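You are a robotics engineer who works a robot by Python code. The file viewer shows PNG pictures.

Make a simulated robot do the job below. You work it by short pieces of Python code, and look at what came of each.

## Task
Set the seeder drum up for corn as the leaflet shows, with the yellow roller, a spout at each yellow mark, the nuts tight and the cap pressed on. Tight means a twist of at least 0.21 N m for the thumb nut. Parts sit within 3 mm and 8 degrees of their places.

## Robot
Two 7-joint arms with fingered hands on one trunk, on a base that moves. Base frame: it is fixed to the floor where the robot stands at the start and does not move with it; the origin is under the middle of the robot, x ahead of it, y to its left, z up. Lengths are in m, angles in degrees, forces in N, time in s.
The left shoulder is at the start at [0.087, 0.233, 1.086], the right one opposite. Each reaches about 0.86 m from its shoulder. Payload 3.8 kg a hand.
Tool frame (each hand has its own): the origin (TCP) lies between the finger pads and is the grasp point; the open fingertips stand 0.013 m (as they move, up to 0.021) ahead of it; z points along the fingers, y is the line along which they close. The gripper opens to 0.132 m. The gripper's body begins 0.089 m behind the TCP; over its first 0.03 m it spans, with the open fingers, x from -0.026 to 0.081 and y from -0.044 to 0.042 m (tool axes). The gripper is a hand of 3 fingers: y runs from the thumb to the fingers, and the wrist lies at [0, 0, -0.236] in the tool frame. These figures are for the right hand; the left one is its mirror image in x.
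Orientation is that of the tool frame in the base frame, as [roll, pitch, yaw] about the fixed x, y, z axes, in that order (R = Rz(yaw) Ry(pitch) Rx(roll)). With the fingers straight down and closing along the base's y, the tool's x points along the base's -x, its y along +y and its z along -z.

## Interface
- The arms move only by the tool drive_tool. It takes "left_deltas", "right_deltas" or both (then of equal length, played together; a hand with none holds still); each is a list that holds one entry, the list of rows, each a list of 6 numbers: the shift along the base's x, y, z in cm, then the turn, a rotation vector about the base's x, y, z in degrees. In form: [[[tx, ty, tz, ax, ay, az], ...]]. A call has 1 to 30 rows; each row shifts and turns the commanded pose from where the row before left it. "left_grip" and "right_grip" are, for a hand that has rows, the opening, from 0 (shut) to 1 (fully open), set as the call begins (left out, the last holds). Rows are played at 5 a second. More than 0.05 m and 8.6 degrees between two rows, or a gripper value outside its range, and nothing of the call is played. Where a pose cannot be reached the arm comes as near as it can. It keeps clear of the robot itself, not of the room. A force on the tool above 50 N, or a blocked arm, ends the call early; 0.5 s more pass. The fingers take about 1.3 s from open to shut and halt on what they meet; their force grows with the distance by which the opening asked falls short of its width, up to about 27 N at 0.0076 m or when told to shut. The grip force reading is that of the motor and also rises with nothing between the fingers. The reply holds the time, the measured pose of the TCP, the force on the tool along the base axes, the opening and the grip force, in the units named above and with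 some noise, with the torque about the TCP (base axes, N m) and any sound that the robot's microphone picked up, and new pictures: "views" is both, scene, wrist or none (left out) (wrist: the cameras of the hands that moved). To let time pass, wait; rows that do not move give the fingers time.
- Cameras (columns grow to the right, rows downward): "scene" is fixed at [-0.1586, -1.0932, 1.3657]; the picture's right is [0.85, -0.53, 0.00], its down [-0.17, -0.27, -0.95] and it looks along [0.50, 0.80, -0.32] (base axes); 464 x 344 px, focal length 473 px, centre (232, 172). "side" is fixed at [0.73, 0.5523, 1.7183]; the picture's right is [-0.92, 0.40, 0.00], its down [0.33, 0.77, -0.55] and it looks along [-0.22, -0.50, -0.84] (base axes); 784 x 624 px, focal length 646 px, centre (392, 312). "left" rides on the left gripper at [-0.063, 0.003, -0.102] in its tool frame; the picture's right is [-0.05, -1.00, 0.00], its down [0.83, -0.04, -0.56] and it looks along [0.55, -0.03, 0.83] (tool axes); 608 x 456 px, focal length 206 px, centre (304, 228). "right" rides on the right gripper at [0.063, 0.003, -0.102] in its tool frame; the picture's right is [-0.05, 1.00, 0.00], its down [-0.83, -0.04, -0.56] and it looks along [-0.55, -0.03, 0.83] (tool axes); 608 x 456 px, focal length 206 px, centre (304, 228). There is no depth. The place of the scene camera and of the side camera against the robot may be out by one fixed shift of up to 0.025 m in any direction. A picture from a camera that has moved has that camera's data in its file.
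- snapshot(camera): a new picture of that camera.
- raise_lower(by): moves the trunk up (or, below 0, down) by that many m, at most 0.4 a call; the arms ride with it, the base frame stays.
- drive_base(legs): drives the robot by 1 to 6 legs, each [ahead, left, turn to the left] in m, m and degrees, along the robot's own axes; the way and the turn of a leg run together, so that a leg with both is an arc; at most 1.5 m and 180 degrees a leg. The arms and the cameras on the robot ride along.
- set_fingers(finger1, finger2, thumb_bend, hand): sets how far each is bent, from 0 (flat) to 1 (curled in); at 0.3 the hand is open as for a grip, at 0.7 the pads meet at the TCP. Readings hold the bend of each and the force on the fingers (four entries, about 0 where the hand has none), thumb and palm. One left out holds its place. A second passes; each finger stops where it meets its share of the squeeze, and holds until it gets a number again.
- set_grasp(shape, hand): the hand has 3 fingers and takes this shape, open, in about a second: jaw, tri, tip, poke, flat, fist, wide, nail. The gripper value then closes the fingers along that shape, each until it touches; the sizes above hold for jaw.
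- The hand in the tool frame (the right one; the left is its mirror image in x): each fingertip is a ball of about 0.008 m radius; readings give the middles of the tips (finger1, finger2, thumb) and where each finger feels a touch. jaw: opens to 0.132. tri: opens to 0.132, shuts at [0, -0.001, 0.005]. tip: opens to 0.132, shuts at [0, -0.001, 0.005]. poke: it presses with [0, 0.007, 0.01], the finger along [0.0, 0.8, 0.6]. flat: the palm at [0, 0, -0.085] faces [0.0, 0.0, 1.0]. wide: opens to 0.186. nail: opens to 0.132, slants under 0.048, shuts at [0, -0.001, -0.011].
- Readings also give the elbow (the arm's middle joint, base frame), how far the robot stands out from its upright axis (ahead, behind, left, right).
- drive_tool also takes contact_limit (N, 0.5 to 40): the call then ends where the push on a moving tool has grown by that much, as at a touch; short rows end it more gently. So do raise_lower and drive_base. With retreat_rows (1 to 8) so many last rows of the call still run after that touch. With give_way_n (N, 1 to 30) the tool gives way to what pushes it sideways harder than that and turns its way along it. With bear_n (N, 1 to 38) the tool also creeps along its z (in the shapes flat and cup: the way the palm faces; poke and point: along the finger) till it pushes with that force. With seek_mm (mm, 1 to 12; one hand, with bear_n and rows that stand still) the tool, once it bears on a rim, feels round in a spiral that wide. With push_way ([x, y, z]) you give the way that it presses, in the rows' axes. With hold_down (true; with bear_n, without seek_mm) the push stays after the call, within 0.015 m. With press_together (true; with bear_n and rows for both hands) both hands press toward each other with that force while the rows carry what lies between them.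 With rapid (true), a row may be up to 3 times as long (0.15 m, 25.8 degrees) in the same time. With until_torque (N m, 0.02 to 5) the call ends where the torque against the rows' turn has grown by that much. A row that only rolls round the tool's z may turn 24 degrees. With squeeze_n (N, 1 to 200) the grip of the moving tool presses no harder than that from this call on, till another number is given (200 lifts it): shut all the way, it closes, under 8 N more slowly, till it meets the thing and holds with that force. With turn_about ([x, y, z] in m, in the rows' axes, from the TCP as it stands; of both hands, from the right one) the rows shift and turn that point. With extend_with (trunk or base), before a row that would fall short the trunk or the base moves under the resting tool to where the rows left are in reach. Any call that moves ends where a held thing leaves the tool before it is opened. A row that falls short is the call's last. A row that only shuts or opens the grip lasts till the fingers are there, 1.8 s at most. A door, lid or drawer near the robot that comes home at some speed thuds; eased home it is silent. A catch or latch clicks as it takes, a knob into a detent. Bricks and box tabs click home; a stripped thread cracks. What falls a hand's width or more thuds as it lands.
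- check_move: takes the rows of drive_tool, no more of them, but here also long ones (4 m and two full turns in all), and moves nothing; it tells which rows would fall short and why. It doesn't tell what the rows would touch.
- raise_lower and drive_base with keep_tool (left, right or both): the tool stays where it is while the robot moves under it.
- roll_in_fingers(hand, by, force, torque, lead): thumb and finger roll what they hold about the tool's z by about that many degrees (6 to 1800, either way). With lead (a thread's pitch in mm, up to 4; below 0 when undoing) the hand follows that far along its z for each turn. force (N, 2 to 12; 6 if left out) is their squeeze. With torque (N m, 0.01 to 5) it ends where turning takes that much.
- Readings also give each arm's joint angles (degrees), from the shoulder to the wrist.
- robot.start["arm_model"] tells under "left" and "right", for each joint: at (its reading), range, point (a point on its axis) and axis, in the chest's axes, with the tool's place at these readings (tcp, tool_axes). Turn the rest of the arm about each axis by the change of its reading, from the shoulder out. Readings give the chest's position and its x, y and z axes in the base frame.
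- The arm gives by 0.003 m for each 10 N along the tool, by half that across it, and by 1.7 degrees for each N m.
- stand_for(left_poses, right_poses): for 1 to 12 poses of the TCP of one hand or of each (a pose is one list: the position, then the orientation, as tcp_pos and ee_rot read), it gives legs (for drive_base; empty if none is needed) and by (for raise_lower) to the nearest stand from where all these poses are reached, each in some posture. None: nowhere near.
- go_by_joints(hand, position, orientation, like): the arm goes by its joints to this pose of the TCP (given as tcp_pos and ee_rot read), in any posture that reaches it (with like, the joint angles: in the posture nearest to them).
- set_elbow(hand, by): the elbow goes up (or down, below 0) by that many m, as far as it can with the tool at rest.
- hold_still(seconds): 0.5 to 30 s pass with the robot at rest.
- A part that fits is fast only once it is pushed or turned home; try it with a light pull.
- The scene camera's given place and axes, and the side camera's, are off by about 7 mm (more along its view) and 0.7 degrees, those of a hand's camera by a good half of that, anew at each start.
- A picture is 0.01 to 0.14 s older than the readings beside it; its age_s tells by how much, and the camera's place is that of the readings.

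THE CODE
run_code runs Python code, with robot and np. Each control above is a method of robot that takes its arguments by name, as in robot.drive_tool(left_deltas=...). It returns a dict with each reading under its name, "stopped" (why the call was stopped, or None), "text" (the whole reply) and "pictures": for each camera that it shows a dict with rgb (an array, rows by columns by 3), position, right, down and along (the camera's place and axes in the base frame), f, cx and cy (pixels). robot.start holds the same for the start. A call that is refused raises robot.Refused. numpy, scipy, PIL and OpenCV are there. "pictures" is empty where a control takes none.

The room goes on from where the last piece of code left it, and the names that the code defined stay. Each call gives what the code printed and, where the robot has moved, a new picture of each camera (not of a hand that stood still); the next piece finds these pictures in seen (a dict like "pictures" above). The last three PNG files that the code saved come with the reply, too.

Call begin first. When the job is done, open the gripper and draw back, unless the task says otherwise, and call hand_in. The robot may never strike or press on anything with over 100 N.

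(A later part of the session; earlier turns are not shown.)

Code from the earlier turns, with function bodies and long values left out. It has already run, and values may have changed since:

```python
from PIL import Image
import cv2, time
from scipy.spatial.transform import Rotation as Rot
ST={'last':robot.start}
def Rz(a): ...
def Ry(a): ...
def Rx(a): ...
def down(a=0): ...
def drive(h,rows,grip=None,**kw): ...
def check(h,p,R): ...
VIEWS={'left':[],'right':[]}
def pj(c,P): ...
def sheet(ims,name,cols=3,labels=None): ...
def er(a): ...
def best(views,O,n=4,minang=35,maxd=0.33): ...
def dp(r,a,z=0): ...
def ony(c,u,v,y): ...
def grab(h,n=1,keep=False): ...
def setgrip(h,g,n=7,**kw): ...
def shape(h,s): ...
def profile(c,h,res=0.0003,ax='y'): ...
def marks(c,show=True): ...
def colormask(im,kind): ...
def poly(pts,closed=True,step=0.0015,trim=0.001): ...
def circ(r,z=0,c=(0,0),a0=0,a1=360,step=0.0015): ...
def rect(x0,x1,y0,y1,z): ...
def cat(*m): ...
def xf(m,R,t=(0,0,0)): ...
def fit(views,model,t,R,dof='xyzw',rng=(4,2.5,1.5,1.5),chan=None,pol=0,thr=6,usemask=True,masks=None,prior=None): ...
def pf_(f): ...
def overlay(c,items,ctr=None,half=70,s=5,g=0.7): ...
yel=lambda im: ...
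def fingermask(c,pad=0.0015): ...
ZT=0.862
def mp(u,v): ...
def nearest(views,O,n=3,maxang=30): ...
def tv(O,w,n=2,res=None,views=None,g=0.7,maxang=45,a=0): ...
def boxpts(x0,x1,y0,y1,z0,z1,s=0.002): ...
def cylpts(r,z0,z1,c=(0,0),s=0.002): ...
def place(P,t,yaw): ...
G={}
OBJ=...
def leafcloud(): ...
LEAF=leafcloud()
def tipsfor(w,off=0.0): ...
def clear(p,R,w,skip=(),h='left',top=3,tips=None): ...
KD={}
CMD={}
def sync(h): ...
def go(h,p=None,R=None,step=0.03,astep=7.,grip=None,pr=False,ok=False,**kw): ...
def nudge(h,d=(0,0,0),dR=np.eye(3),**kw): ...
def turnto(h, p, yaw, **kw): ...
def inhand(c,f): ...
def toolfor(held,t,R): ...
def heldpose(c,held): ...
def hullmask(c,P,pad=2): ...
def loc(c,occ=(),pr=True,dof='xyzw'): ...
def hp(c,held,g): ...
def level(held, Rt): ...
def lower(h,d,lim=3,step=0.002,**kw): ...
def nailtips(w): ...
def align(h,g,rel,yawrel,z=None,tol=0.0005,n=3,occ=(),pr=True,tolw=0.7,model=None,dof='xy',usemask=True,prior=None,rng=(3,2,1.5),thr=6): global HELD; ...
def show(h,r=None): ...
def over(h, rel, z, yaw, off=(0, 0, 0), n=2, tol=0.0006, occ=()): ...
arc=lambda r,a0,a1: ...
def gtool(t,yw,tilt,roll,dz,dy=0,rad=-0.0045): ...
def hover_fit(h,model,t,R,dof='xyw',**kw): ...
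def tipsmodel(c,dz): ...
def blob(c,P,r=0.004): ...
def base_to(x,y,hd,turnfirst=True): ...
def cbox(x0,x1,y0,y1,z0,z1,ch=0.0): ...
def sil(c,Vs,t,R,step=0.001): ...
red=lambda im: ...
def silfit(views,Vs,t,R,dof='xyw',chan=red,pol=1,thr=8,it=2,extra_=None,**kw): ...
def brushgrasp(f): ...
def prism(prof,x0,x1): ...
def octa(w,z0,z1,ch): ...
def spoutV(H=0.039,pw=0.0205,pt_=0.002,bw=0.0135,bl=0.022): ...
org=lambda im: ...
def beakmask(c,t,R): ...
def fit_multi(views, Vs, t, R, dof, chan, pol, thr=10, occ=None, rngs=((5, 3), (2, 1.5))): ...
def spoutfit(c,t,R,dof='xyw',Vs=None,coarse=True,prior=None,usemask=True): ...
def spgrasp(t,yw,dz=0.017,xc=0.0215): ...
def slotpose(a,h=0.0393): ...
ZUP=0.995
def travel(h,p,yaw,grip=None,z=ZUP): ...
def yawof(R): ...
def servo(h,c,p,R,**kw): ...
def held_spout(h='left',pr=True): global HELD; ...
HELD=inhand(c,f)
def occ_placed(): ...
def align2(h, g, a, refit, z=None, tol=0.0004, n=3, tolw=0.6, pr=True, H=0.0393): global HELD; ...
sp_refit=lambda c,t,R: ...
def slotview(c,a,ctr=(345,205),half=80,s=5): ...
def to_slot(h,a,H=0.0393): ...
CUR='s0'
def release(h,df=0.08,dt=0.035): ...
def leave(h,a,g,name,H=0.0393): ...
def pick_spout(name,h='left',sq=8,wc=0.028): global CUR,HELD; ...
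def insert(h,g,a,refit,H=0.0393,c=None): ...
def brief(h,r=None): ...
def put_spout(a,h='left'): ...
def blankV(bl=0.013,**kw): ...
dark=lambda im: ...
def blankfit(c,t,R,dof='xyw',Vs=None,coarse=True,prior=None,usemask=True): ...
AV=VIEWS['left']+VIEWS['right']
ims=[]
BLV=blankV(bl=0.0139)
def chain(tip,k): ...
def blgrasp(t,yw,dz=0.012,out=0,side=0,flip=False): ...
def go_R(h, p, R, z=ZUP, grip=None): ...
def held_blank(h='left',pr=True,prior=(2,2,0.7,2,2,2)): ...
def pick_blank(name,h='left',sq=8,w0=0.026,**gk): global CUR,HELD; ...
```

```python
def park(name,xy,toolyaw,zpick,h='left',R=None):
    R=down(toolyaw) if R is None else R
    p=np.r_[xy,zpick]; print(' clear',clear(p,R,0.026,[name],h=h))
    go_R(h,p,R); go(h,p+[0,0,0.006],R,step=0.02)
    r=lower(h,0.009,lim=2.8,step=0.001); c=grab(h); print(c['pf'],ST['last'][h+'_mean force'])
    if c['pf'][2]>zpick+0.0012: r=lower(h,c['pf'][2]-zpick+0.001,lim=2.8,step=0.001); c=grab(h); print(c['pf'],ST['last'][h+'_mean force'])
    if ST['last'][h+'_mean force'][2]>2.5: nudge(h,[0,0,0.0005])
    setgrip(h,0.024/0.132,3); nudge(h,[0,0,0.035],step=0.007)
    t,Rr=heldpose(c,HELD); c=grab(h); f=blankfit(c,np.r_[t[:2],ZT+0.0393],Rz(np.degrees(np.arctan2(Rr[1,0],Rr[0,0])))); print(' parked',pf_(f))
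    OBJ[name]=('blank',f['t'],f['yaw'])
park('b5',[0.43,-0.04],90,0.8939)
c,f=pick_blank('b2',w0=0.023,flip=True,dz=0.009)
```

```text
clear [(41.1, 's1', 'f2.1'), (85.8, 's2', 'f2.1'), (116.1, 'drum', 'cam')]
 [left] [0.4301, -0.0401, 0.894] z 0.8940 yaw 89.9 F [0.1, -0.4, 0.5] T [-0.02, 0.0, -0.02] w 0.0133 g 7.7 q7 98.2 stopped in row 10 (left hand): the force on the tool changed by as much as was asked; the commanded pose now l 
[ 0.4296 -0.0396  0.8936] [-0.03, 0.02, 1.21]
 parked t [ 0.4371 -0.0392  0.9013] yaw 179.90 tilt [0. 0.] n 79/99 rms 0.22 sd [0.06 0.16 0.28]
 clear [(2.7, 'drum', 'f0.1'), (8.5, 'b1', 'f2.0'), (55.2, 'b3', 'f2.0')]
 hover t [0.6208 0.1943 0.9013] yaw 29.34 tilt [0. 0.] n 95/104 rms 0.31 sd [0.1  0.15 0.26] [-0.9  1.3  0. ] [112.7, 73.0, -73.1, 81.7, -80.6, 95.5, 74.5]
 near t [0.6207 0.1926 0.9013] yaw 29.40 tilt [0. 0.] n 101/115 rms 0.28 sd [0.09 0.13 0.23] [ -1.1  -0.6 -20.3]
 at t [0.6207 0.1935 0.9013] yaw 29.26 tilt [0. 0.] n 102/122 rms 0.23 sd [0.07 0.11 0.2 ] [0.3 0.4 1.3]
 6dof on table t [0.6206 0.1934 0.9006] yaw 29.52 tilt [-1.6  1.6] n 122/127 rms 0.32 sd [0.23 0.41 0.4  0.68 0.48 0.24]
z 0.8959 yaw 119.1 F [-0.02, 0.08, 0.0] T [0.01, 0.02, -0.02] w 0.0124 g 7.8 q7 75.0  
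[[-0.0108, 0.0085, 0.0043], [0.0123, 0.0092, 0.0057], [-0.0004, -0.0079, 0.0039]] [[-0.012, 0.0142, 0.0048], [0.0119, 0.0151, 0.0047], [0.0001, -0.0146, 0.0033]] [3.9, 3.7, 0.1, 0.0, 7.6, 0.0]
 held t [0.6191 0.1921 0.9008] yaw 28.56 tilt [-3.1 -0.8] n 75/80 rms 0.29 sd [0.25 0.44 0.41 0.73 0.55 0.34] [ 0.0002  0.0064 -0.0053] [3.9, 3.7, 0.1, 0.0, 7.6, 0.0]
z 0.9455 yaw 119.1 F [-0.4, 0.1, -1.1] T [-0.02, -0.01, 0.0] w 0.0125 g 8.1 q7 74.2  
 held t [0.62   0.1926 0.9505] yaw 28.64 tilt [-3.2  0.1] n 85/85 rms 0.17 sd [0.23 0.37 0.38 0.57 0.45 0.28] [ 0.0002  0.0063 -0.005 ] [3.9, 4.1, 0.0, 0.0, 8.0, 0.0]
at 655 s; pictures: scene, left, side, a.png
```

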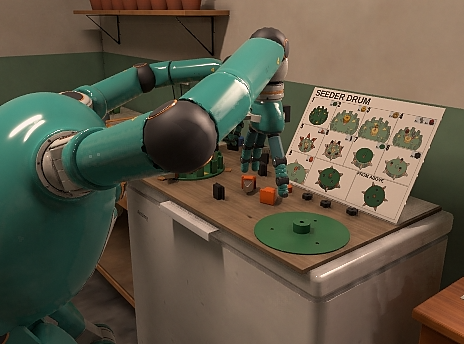

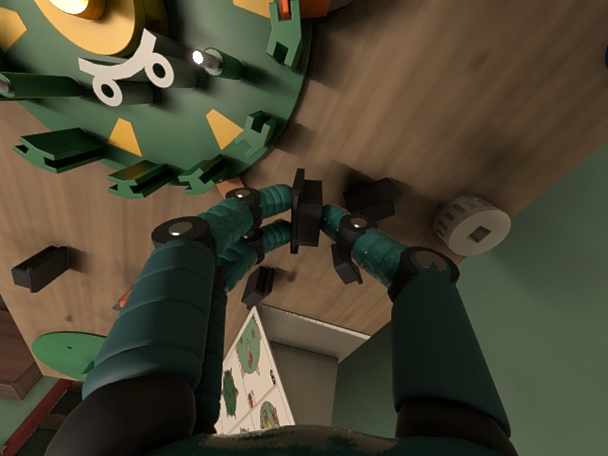

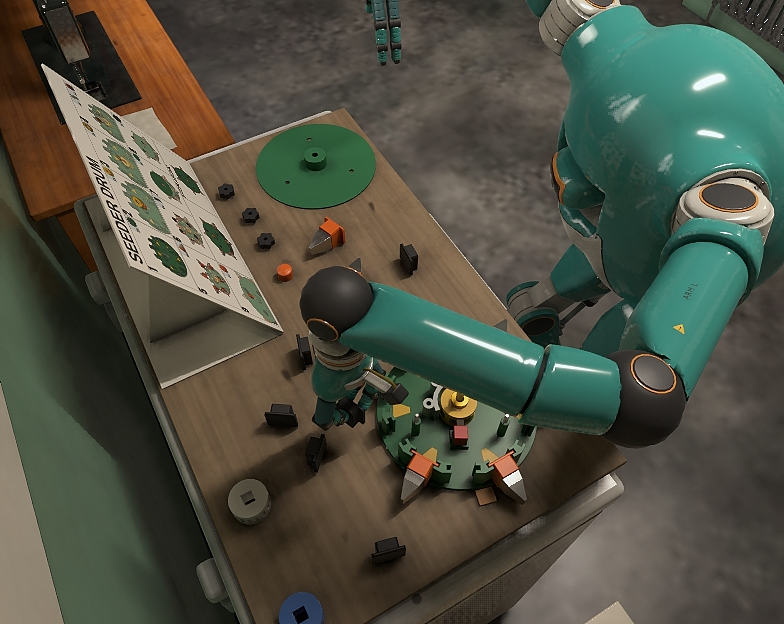

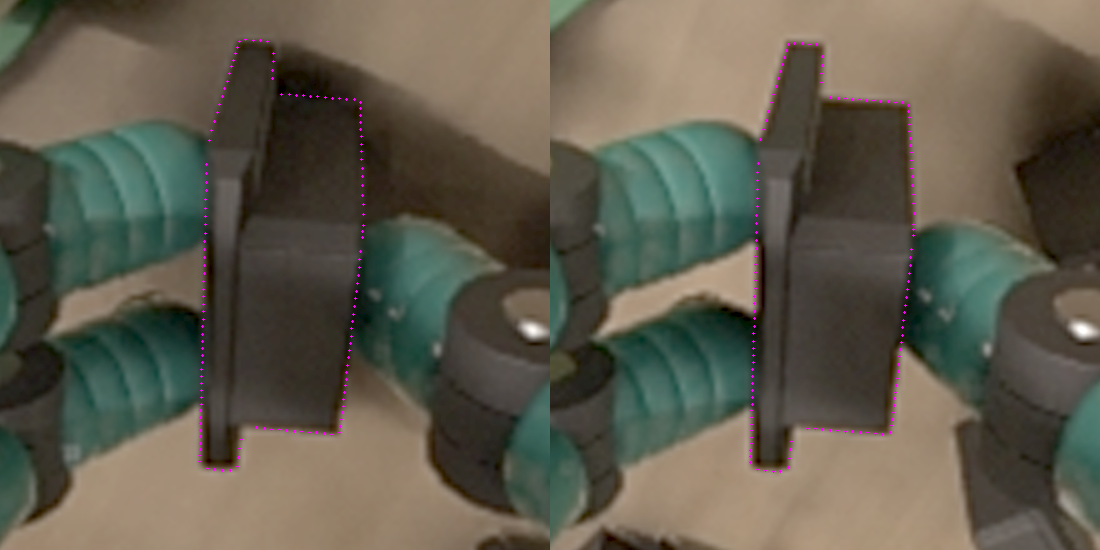

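```python
park('b2',[0.41,-0.125],90,0.8959)
c,f=pick_spout('s1')
t,yw=slotpose(270); pt,Rt=toolfor(HELD,t,Rz(yw)); print(ST['last']['left_joint angles']); print(check('left',pt+[0,0,0.1],Rt)[:400])
```

```text
clear [(53.2, 's2', 'f2.1'), (55.8, 'b5', 'f2.0'), (79.5, 's1', 'f2.1')]
 [left] [0.4083, -0.1251, 0.8946] z 0.8946 yaw 90.2 F [0.7, 0.5, 1.3] T [0.03, 0.01, 0.04] w 0.0129 g 8.3 q7 102.2 stopped in row 10 (left hand): the force on the tool changed by as much as was asked; the commanded pose now l 
[ 0.4085 -0.1257  0.8949] [-0.17, 0.29, 1.23]
 parked t [ 0.4035 -0.1262  0.9013] yaw -0.02 tilt [0. 0.] n 96/107 rms 0.22 sd [0.06 0.16 0.24]
 clear [(25.3, 's2', 'f1.1'), (39.3, 'b5', 'f0.1'), (67.6, 'b2', 'f0.1')]
 hover t [ 0.5418 -0.0203  0.9013] yaw -127.18 tilt [0. 0.] n 132/172 rms 0.38 sd [0.13 0.11 0.28] [-1.6  1.   0. ] [123.7, 48.0, -77.3, 88.4, -77.9, 92.7, 129.7]
 near t [ 0.5423 -0.021   0.9013] yaw -128.92 tilt [0. 0.] n 155/200 rms 0.36 sd [0.1  0.08 0.2 ] [  1.3   0.4 -11.8]
 at t [ 0.5439 -0.0213  0.9013] yaw -128.78 tilt [0. 0.] n 180/203 rms 0.35 sd [0.09 0.07 0.18] [-0.2 -0.7 -1.2]
 6dof on table t [ 0.5431 -0.021   0.9019] yaw -128.53 tilt [-1.5  0.1] n 199/204 rms 0.33 sd [0.33 0.19 0.3  0.46 0.44 0.19]
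z 0.8903 yaw 141.3 F [0.01, 0.01, -0.03] T [0.0, 0.0, -0.02] w 0.0417 g 8.4 q7 130.5  
[[-0.0062, 0.0266, 0.0053], [0.0057, 0.0267, 0.005], [0.0003, -0.0221, 0.0037]] [[-0.0113, 0.0292, 0.0055], [0.0115, 0.0287, 0.0053], [-0.0005, -0.0293, 0.004]] [4.4, 4.5, 0.0, 0.1, 7.1, 0.1]
 held t [ 0.542  -0.0222  0.9032] yaw -129.31 tilt [-2.2 -0.9] n 138/152 rms 0.32 sd [0.31 0.17 0.28 0.4  0.42 0.26] [-0.0005 -0.0189 -0.0127] [[-0.0113, 0.0292, 0.0055], [0.0115, 0.0287, 0.0053], [-0.0005, -0.0293, 0.004]] [[-0.007, 0.0275, 0.0048], [0.0057, 0.0267, 0.0047], [-0.0004, -0.0216, 0.0038]]
z 0.9388 yaw 141.4 F [-0.1, 0.6, -0.7] T [0.02, -0.02, -0.03] w 0.0417 g 8.0 q7 129.9  
 held t [ 0.5402 -0.0219  0.9512] yaw -129.09 tilt [-2.  -0.5] n 140/152 rms 0.32 sd [0.3  0.15 0.27 0.39 0.4  0.26] [-0.0005 -0.019  -0.0126] [[-0.0113, 0.0292, 0.0055], [0.0115, 0.0287, 0.0053], [-0.0005, -0.0293, 0.004]] [[-0.0058, 0.027, 0.0051], [0.0059, 0.026, 0.0053], [-0.0007, -0.0219, 0.0045]]
[4.6, 4.5, 0.0, 0.1, 7.1, 0.1]
[123.7, 48.5, -77.4, 89.0, -77.5, 92.5, 129.9]
every row is in reach
left fingertips at the last pose, as now bent (base frame): [[0.483, 0.08, 0.995], [0.507, 0.083, 0.994], [0.488, 0.139, 0.994]]
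at 681 s; pictures: scene, left, side, a.png
```

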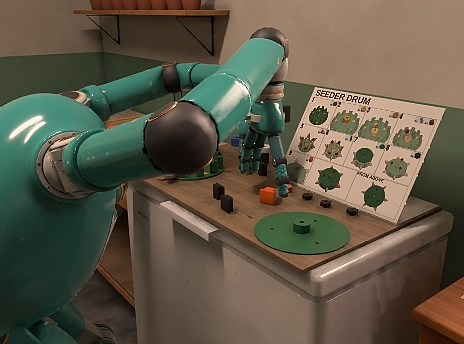

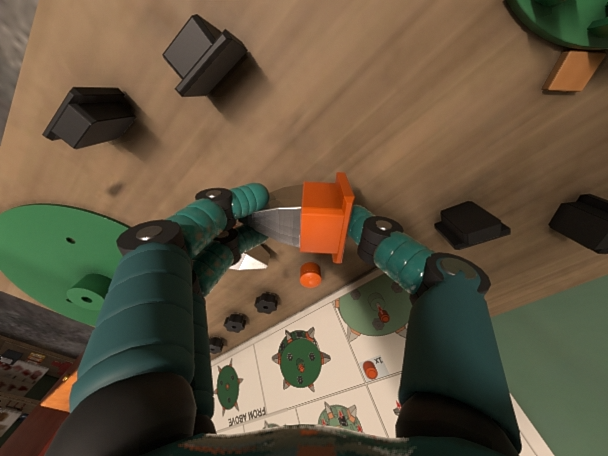

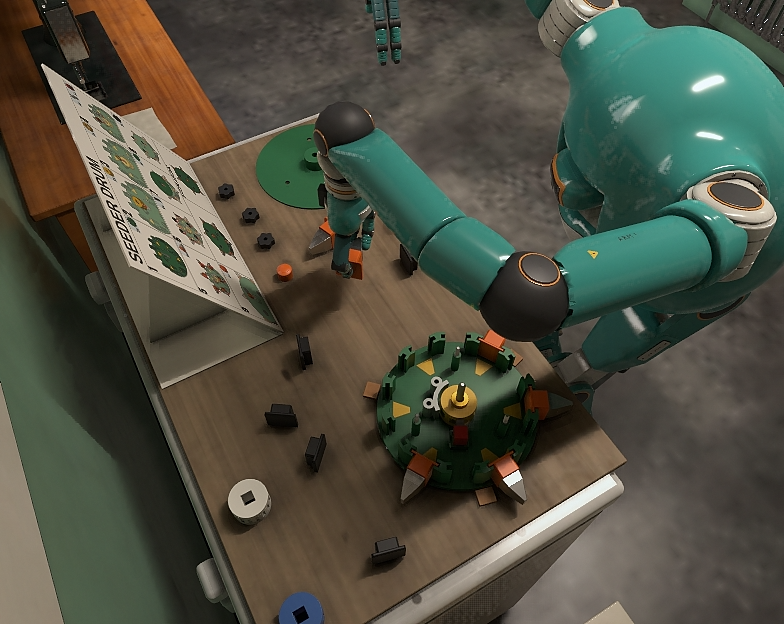

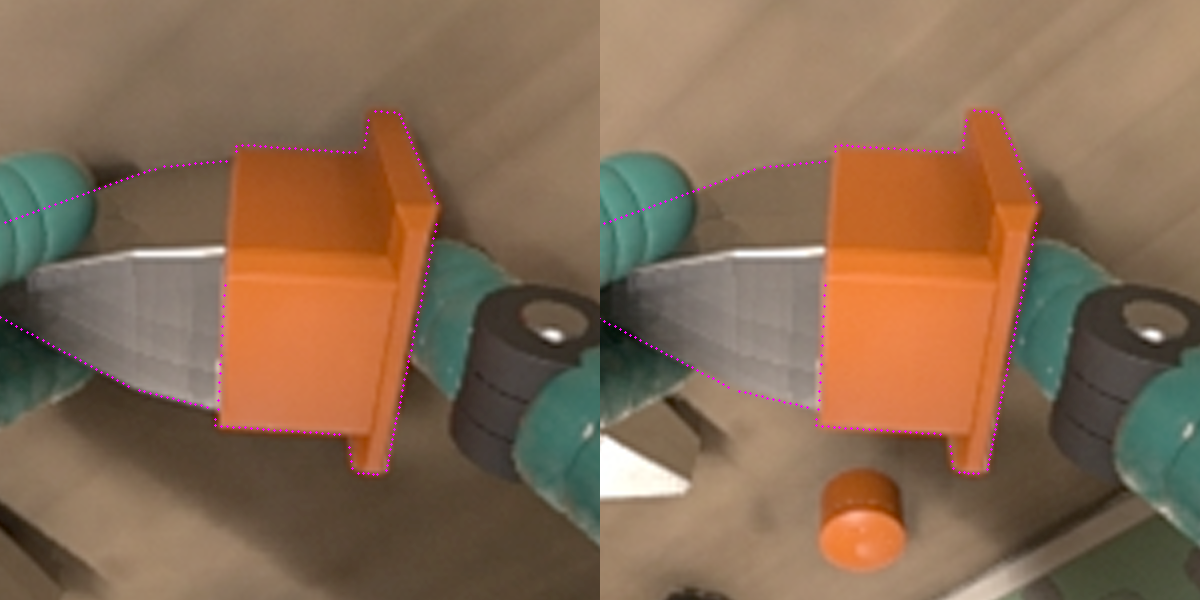

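```python
def put_spout(a,h='left'):
    to_slot(h,a)
    t=robot.check_move(**{h+'_deltas':[[[0,0,-1,0,0,0]]*5]})['text']; assert 'every row' in t,t
    c=align2(h,'spout',a,sp_refit,z=0.0435,n=4); im0=slotview(c,a,ctr=(325,205),s=4)
    Image.fromarray(im0).save('b.png')
    assert np.linalg.norm(c['e'][:2])<0.0011
    c,okk=insert(h,'spout',a,sp_refit,c=c); show(h); im1=slotview(c,a,ctr=(325,205),s=4)
    if okk:
        release(h); im1=leave(h,a,'spout',CUR)
    sheet([im0,im1],'b.png',2); return okk
print(put_spout(270))
```

```text
clear [(5.9, 'drum', 'f2.0'), (22.9, 'guide', 'f2.1'), (41.6, 'roller', 'f2.1')]
 q [121.6, 76.7, -78.1, 112.5, -72.0, 89.5, 170.2]
 e(r,t,z) [ 1.6  0.4 -4.3] rot [ 0.5 -0.4  0.2] bottom 47.8 drum [0.2 0.2 0.7] 6.32 191 F [0.33, -0.31, -0.94] held [ -0.4 -18.9 -12.6] 139/151
 e(r,t,z) [-0.5  0.   0. ] rot [ 0.6 -0.4  0.2] bottom 43.5 drum [-0.8 -0.  -0.1] 6.34 193 F [0.15, -0.2, -0.69] held [ -0.3 -18.9 -12.5] 139/149
 e(r,t,z) [-0.9 -0.4  0.6] rot [0.2 0.  0.3] bottom 42.9 drum [-1.   0.5 -0.1] 6.36 193 F [-0.06, 0.3, -0.51] held [ -0.2 -18.9 -12.5] 136/147
 e(r,t,z) [ 0.8  0.5 -0.9] rot [0.2 0.  0.3] bottom 44.4 drum [-0.5  0.2 -0.4] 6.39 192 F [0.24, -0.16, -0.5] held [ -0.1 -19.  -12.5] 132/147
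 e(r,t,z) [ 0.  -0.4  0.7] rot [ 0.5 -0.2  0.3] bottom 42.8 drum [-0.8  0.8  0.1] 6.37 192 F [0.3, 0.36, -0.27] held [  0.  -19.  -12.5] 133/147
 e(r,t,z) [-0.1 -0.2  0. ] rot [ 0.5 -0.4  0.9] bottom 32.9 drum [-0.6  0.5 -0.5] 6.3 180 F [0.46, 1.1, 0.01] held [  0.4 -19.  -12.6] 141/146
 e(r,t,z) [ 0.4 -0.5  0. ] rot [ 0.6 -0.2  0.6] bottom 18.4 drum [-0.8  0.2  0.4] 6.26 176 F [-0.19, 0.45, -0.35] held [  0.2 -19.  -12.5] 119/125
 e(r,t,z) [ 0.2 -0.5  0. ] rot [ 0.7 -0.3  0.8] bottom 4.8 drum [-0.8 -0.1 -0.1] 6.31 141 F [-0.19, 0.75, -0.13] held [  0.4 -19.  -12.4] 116/121
 e(r,t,z) [ 0.2 -0.7  0. ] rot [ 0.1 -0.7  0.3] bottom -1.2 drum [-0.7 -0.5  0.5] 6.28 120 F [-0.67, 0.68, 3.74] held [  0.7 -18.8 -12.2] 109/114
z 0.8972 yaw -173.3 F [-0.67, 0.68, 3.74] T [0.05, 0.01, 0.01] w 0.0412 g 7.9 q7 171.6  
z 0.8953 yaw -173.3 F [-0.36, 0.31, 0.66] T [0.0, 0.01, -0.03] w 0.0617 g 0.0 q7 171.6  
[[-0.0118, 0.0413, 0.0051], [0.0127, 0.0407, 0.005], [0.0005, -0.0352, 0.0037]] [0.0, 0.0, 0.1, 0.1, 0.0, 0.0] None
 drum d [-1.   0.4 -0.2] yaw 6.31 n 199 / 207 sd [0.06 0.15 0.16 0.04]
 seated d(r,t,z) [ 0.6  0.1 -1.4] t [0.4875 0.1286 0.9077] yaw -83.30 tilt [0. 0.] n 140/151 rms 0.26 sd [0.19 0.08 0.37 0.21]
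True
at 706 s; pictures: scene, left, side, b.png
```

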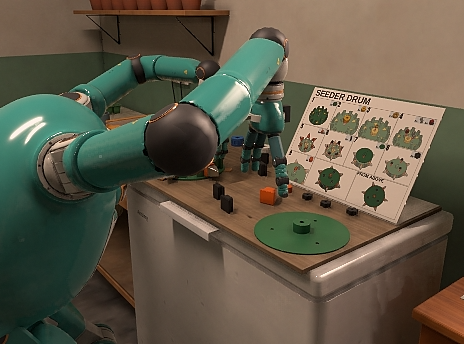

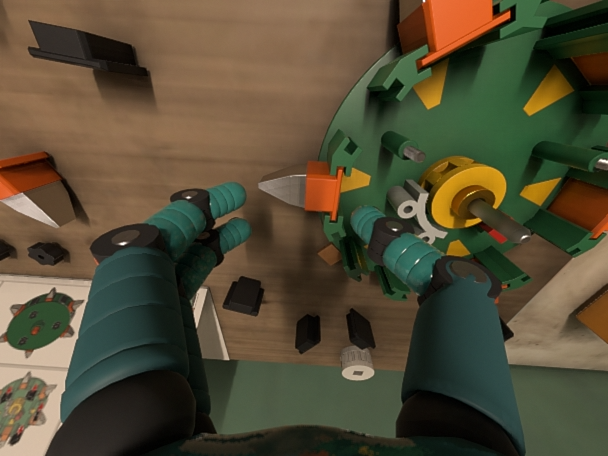

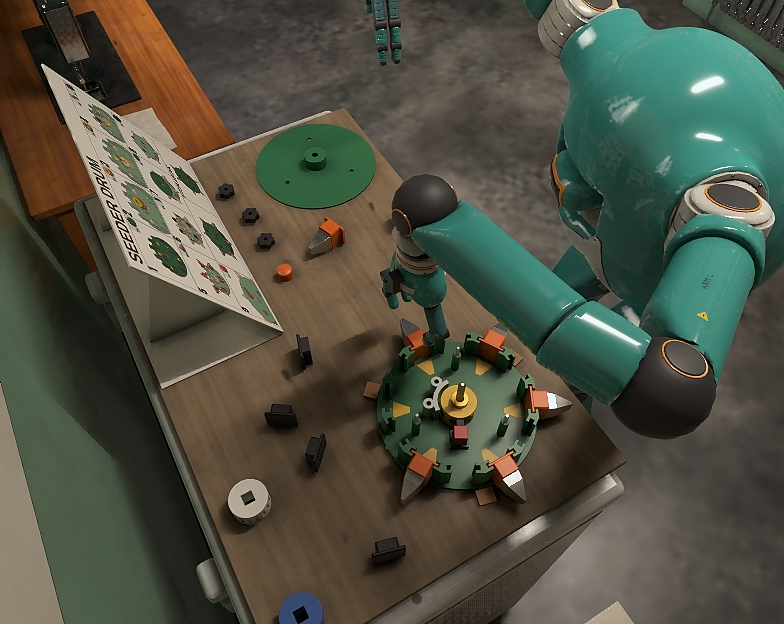

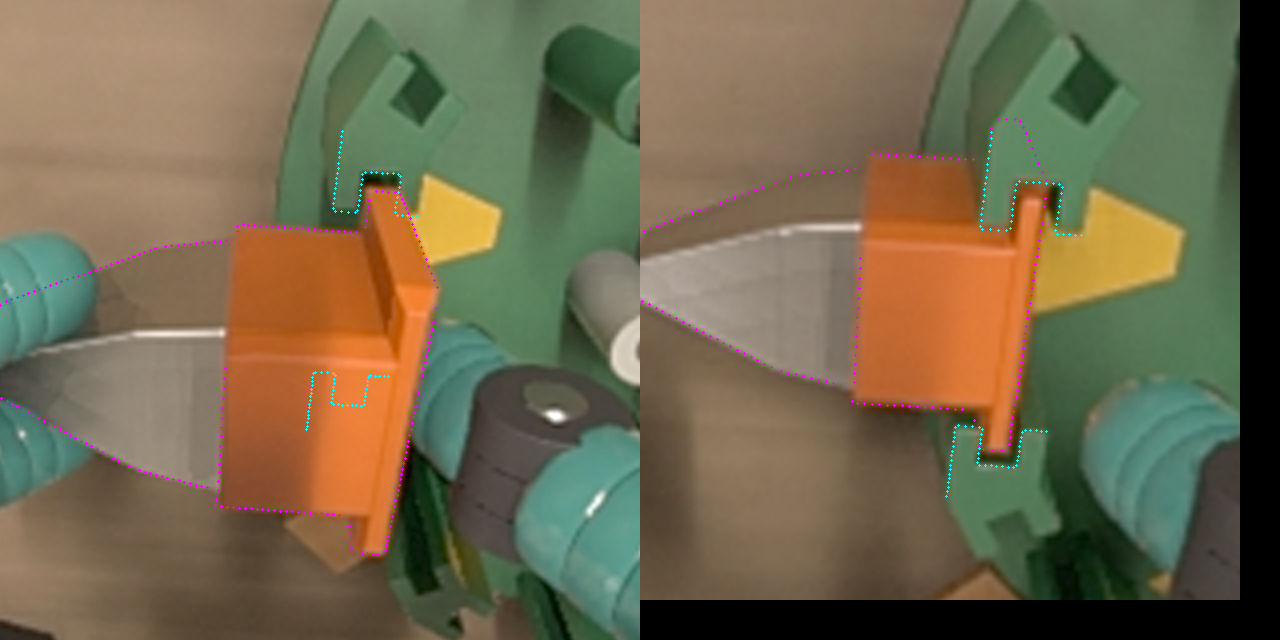

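```python
import inspect
h='left'
print(ST['last']['left_joint angles'], CMD['left'][0], OBJ['s2'])
c,f=pick_spout('s2')
```

```text
[122.3, 76.8, -78.4, 112.9, -72.2, 88.9, 170.6] [0.4909 0.109  0.9454] ('spout', array([ 0.5218, -0.1421,  0.901 ]), 25.200000000000003)
 clear [(20.5, 'cap', 'f0.0'), (47.3, 'k0', 'f0.0'), (56.4, 'cover', 'f2.0')]
 hover t [ 0.5217 -0.1422  0.9013] yaw 25.50 tilt [0. 0.] n 147/172 rms 0.32 sd [0.08 0.12 0.2 ] [-0.  -0.1  0. ] [121.5, 29.4, -69.0, 67.9, -86.4, 98.8, -78.7]
 near t [ 0.5228 -0.1418  0.9013] yaw 24.63 tilt [0. 0.] n 144/200 rms 0.39 sd [0.08 0.11 0.2 ] [  0.9  -0.2 -11. ]
 at t [ 0.5225 -0.1428  0.9013] yaw 25.47 tilt [0. 0.] n 146/209 rms 0.38 sd [0.07 0.09 0.17] [-0.2  0.9 -0.9]
 6dof on table t [ 0.5231 -0.1434  0.9021] yaw 25.42 tilt [ 2.4 -0.4] n 181/208 rms 0.33 sd [0.21 0.29 0.3  0.48 0.34 0.18]
z 0.8904 yaw -65.6 F [0.06, 0.02, 0.13] T [0.01, 0.02, 0.02] w 0.0428 g 8.4 q7 -79.6  
[[-0.0067, 0.0282, 0.005], [0.0059, 0.027, 0.0048], [0.0003, -0.022, 0.0044]] [[-0.0122, 0.0306, 0.0045], [0.0123, 0.0299, 0.0044], [-0.0002, -0.0285, 0.0038]] [3.9, 4.2, 0.0, 0.0, 6.5, 0.0]
 held t [ 0.5247 -0.1426  0.9019] yaw 23.07 tilt [ 1.9 -0.7] n 129/150 rms 0.33 sd [0.32 0.34 0.38 0.49 0.46 0.28] [-0.0002 -0.0194 -0.0118] [[-0.0122, 0.0306, 0.0045], [0.0123, 0.0299, 0.0044], [-0.0002, -0.0285, 0.0038]] [[-0.0063, 0.0281, 0.0049], [0.0064, 0.0273, 0.0052], [0.0003, -0.0229, 0.004]]
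z 0.9410 yaw -65.6 F [-0.1, 0.2, -0.5] T [0.0, 0.0, -0.01] w 0.0428 g 8.0 q7 -80.6  
 held t [ 0.5259 -0.1437  0.9532] yaw 23.90 tilt [ 3.  -1.8] n 136/147 rms 0.33 sd [0.26 0.3  0.32 0.43 0.38 0.26] [-0.0013 -0.0192 -0.0125] [[-0.0122, 0.0306, 0.0045], [0.0115, 0.0293, 0.0052], [-0.0002, -0.0285, 0.0038]] [[-0.0059, 0.028, 0.0054], [0.006, 0.0266, 0.0054], [0.0001, -0.0213, 0.0039]]
[4.0, 4.2, 0.0, 0.1, 6.4, 0.1]
at 726 s; pictures: scene, left, side, a.png
```

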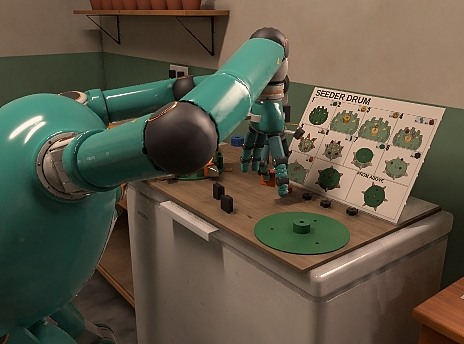

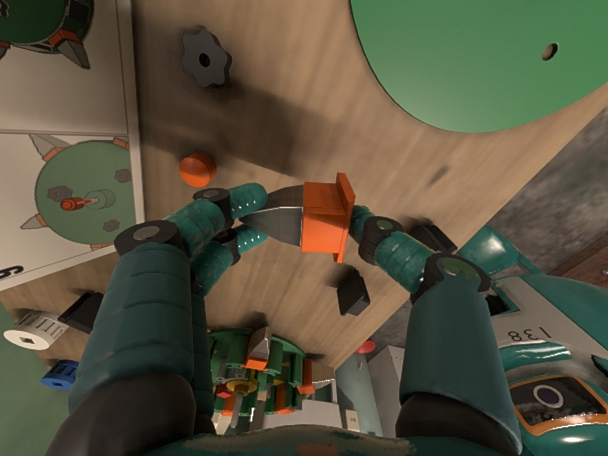

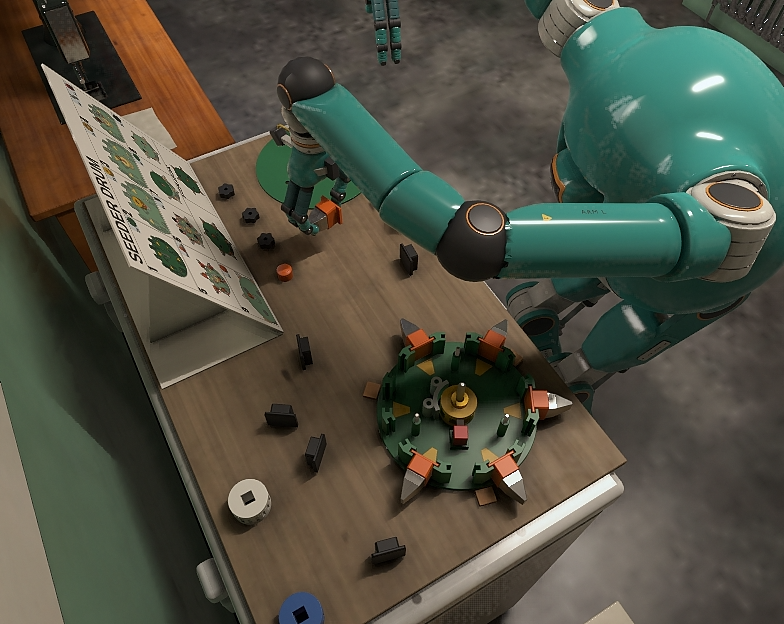

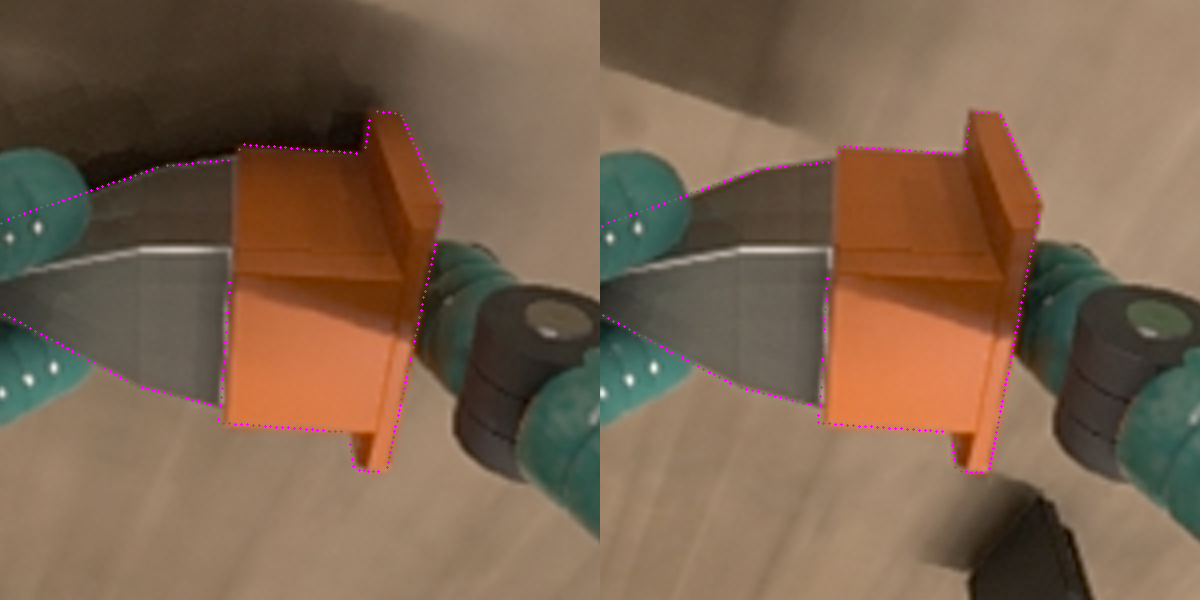

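```python
print(put_spout(330))
```

```text
clear [(6.6, 'drum', 'f2.0'), (21.8, 'guide', 'f2.1'), (31.3, 'b1', 'f1.0')]
 q [106.4, 77.5, -62.2, 94.1, -80.0, 96.5, -149.7]
 e(r,t,z) [ 2.2 -0.6 -3.9] rot [0.4 0.4 0.2] bottom 47.4 drum [-0.6 -0.   0.6] 6.37 161 F [0.26, 0.23, -0.23] held [ -1.2 -19.2 -12.6] 122/147
 e(r,t,z) [-0.8 -0.2  0.5] rot [0.5 0.4 0.4] bottom 43.0 drum [-0.6 -0.6 -0. ] 6.35 160 F [0.3, -0.06, -0.16] held [ -1.  -19.2 -12.4] 127/149
 e(r,t,z) [-0.4  0.9  0.6] rot [ 0.7 -0.   0.3] bottom 42.9 drum [-1.   0.5  0.1] 6.27 161 F [0.1, -0.11, -0.68] held [ -0.9 -19.3 -12.3] 129/149
 e(r,t,z) [ 0.3 -0.9 -0. ] rot [-0.4  0.3 -0.1] bottom 43.5 drum [-0.2  0.   0.3] 6.32 160 F [0.02, 0.22, -0.32] held [ -0.8 -19.4 -12.2] 125/148
 e(r,t,z) [ 0.2 -0.9  0.2] rot [-0.3  0.6  0.1] bottom 43.3 drum [-0.2  0.1  0.2] 6.33 161 F [0.2, 0.25, -0.62] held [ -0.7 -19.5 -12.1] 131/147
 e(r,t,z) [ 0.1 -0.3  0. ] rot [-0.1  0.8  0.4] bottom 33.7 drum [ 0.3  0.1 -0.1] 6.25 145 F [0.04, 0.27, -0.34] held [ -0.4 -19.7 -11.9] 135/144
 e(r,t,z) [ 0.2 -0.2  0. ] rot [-0.2  1.   0.4] bottom 19.5 drum [ 0.6 -0.1  0. ] 6.26 146 F [0.11, -0.03, -0.19] held [ -0.4 -19.8 -11.8] 112/128
 e(r,t,z) [-0.1 -0.3  0. ] rot [0.3 1.2 0.6] bottom 5.1 drum [ 0.  -0.1  0.7] 6.31 135 F [-0.42, 0.05, -0.26] held [ -0.2 -19.8 -11.8] 118/127
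 e(r,t,z) [ 0.1 -0.6  0. ] rot [-0.2  0.8  0.1] bottom -1.1 drum [-0.5 -0.4  0.8] 6.27 119 F [-0.33, -0.89, 1.71] held [ -0.1 -19.6 -11.5] 119/126
z 0.8988 yaw -112.6 F [-0.33, -0.89, 1.71] T [0.02, 0.08, 0.01] w 0.0424 g 8.0 q7 -148.4  
z 0.8983 yaw -112.6 F [0.16, 0.04, 0.17] T [0.02, 0.0, 0.0] w 0.0636 g 0.1 q7 -148.4  
[[-0.0117, 0.0429, 0.0061], [0.0121, 0.0428, 0.0061], [-0.0001, -0.0344, 0.0043]] [0.0, 0.0, 0.0, 0.0, 0.0, 0.1] None
 drum d [-0.1 -0.4  0.6] yaw 6.32 n 179 / 185 sd [0.14 0.15 0.24 0.04]
 seated d(r,t,z) [ 0.3  0.1 -1.6] t [0.5676 0.1862 0.9083] yaw -22.63 tilt [0. 0.] n 124/130 rms 0.32 sd [0.1  0.2  0.43 0.25]
True
at 750 s; pictures: scene, left, side, b.png
```

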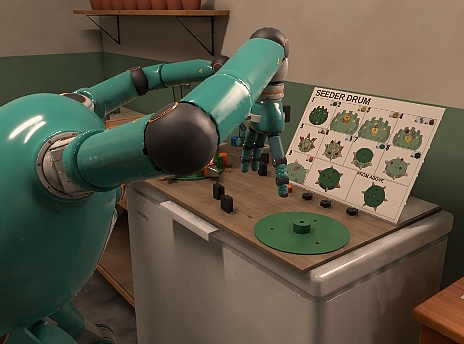

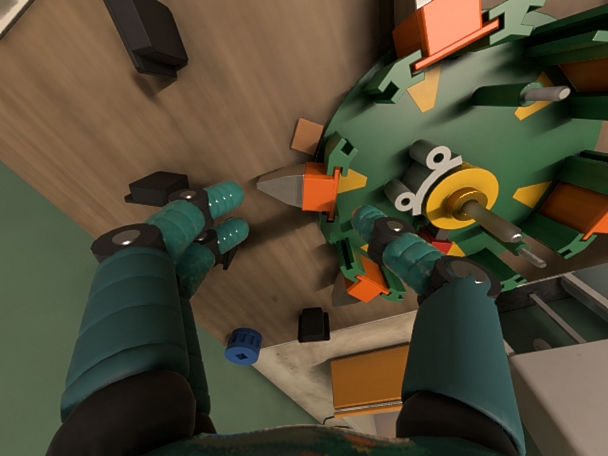

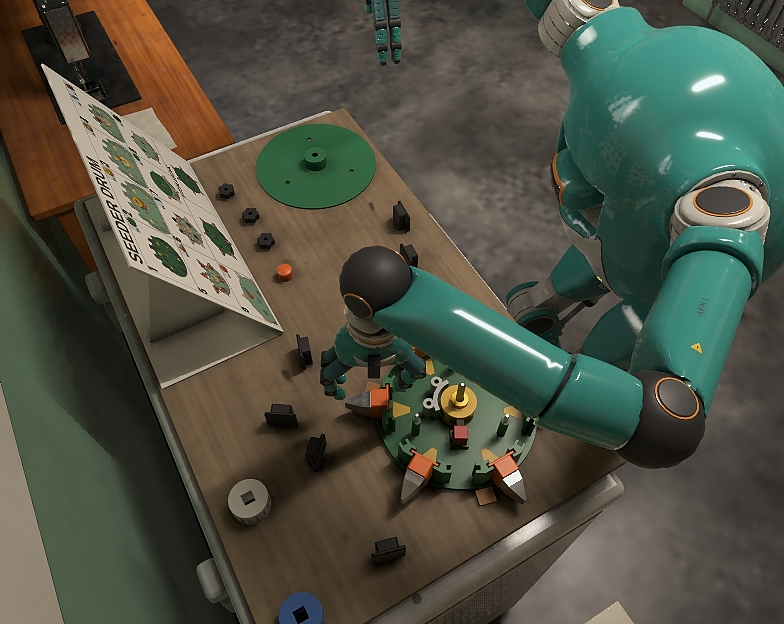

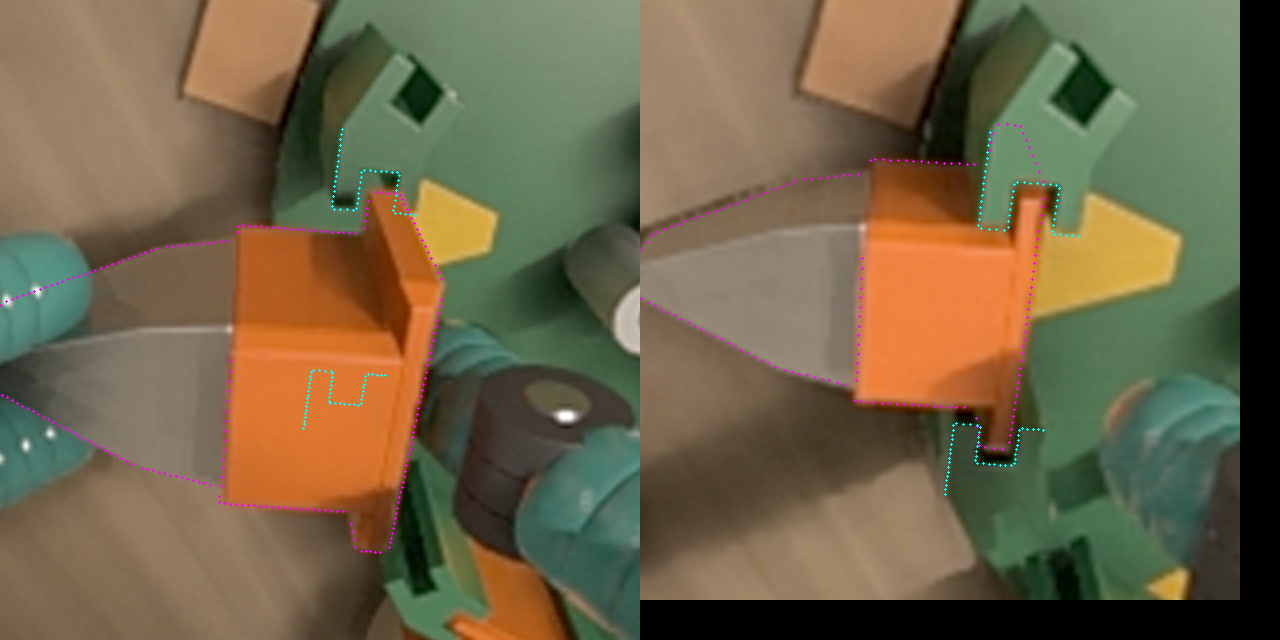

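```python
print(len(VIEWS['left']),len(VIEWS['right']),len(AV))
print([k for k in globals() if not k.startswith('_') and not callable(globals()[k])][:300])
for hh in ('left','right'):
    for i,c in enumerate(VIEWS[hh]): print(hh,i,c['C'].round(3),c['RC'][:,2].round(2))
print(LEAF.min(0),LEAF.max(0))
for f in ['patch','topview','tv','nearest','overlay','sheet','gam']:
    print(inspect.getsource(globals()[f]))
```

```text
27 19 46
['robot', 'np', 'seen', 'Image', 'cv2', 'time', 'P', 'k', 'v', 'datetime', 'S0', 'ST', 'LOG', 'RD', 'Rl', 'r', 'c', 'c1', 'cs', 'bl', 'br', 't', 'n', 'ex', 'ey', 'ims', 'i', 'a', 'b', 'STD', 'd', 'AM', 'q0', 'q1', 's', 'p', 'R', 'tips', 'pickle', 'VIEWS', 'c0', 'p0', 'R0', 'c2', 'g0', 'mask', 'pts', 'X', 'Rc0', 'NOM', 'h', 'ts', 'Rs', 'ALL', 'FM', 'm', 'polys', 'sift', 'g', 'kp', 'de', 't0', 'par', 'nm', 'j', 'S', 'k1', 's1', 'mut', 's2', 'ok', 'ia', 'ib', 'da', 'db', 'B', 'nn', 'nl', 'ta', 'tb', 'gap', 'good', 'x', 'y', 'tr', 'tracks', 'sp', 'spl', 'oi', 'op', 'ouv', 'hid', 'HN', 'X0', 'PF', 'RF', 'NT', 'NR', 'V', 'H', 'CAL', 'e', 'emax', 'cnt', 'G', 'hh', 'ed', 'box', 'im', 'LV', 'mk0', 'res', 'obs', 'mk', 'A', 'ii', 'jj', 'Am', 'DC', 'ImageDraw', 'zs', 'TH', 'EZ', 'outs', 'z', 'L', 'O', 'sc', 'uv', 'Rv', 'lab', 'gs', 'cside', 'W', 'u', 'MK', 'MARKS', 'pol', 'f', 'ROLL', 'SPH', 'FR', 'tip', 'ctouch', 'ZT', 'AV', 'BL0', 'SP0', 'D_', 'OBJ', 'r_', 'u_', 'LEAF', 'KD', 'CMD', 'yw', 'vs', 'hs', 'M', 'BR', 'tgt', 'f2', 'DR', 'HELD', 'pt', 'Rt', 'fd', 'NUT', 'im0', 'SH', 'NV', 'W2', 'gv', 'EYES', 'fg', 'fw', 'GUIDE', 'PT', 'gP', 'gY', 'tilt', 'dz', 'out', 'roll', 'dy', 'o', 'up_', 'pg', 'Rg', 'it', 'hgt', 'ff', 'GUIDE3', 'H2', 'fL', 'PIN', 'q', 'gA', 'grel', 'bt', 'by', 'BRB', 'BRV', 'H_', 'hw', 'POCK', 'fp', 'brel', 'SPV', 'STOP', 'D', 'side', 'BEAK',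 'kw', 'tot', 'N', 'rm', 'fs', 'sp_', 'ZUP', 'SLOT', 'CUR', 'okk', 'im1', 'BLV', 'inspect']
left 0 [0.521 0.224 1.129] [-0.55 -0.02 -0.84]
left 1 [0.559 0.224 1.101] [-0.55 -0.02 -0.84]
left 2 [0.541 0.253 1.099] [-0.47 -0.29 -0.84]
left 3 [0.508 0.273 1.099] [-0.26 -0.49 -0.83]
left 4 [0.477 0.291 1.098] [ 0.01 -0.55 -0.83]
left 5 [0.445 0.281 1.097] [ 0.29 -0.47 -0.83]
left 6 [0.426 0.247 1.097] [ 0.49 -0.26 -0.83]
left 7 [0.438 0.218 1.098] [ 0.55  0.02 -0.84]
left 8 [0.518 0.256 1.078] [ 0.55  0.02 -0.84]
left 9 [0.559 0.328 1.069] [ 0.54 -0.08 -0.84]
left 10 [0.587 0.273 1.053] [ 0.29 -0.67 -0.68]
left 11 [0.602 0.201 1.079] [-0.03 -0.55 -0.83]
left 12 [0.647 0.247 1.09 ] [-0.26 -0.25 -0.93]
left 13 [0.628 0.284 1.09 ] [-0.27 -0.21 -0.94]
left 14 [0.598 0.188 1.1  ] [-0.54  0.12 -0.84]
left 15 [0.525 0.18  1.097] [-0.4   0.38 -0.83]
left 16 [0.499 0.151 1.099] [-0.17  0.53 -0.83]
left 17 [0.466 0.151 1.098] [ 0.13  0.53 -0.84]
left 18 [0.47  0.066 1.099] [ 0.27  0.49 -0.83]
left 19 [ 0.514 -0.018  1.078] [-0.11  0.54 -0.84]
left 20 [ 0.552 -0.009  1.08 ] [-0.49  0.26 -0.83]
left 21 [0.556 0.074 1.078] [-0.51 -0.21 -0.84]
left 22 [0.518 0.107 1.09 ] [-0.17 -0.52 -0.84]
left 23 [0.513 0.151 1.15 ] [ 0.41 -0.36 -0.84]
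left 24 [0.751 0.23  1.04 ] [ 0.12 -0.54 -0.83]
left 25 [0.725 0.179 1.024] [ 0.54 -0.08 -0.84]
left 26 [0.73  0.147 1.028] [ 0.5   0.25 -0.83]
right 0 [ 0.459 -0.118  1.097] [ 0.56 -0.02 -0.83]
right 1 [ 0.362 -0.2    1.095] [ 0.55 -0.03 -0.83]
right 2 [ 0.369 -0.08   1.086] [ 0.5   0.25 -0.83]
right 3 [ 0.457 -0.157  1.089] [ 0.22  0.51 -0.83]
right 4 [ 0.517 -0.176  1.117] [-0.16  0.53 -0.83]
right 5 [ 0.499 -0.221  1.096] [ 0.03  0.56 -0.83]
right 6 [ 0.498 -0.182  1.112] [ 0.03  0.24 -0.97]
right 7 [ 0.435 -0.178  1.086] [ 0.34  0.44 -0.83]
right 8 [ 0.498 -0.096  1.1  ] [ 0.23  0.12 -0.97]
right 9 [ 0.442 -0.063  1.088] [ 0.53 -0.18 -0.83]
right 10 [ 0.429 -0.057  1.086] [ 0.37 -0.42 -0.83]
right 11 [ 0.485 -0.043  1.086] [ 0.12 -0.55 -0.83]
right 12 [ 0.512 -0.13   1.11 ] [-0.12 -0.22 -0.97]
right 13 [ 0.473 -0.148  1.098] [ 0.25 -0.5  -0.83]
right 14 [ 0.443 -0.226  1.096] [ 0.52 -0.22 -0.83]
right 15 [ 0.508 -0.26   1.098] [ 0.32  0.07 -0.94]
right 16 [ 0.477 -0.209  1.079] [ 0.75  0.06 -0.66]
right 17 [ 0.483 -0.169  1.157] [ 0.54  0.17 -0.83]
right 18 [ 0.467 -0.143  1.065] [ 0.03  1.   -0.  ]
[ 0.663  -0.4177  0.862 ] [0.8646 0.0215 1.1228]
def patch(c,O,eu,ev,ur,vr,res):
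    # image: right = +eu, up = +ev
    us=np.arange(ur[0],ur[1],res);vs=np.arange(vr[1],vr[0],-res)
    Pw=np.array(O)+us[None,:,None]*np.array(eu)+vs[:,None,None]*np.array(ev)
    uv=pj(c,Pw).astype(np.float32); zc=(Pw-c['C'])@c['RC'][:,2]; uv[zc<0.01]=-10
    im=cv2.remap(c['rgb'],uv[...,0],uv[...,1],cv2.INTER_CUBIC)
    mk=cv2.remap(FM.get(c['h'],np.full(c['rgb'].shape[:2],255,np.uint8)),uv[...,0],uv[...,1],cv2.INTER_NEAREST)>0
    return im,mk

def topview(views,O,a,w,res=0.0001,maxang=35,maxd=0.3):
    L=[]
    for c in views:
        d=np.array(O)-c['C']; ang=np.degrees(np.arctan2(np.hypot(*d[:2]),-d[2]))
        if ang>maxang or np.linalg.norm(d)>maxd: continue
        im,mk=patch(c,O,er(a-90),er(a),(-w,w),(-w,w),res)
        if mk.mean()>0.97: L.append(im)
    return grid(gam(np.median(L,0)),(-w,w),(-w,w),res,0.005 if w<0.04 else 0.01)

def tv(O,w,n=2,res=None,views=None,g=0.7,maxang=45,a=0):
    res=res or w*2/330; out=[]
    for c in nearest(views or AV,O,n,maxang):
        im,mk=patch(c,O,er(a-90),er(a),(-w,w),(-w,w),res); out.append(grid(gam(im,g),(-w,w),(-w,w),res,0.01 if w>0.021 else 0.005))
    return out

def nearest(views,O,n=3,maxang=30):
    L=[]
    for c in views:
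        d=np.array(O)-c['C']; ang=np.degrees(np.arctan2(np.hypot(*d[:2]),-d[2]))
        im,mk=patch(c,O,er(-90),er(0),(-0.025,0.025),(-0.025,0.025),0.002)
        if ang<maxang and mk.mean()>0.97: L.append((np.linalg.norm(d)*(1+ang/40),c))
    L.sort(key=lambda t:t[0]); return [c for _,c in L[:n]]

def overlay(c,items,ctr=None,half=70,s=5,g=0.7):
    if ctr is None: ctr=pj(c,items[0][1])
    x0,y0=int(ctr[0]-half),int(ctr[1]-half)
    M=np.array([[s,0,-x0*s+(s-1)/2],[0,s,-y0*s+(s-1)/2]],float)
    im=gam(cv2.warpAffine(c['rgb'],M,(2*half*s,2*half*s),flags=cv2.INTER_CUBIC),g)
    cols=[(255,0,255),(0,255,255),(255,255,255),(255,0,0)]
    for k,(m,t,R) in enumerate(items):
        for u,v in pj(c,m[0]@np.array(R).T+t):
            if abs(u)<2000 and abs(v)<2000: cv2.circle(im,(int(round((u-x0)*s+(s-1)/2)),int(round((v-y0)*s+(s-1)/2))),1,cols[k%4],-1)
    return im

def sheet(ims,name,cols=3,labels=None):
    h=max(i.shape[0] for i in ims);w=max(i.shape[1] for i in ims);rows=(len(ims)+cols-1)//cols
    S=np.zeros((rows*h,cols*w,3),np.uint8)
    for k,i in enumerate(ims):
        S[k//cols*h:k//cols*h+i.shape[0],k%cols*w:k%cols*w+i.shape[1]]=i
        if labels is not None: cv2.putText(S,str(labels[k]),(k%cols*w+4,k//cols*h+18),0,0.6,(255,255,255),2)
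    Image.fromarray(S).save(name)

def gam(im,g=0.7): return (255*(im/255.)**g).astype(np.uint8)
at 750 s; pictures: none, as the robot has not moved
```

```python
ims=[]
for i in (16,17,0,9):
    c=VIEWS['right'][i]; ims.append(cv2.resize(c['rgb'],None,fx=1.3,fy=1.3,interpolation=cv2.INTER_CUBIC))
sheet(ims,'a.png',2)
```

```text
at 750 s; pictures: a.png
```

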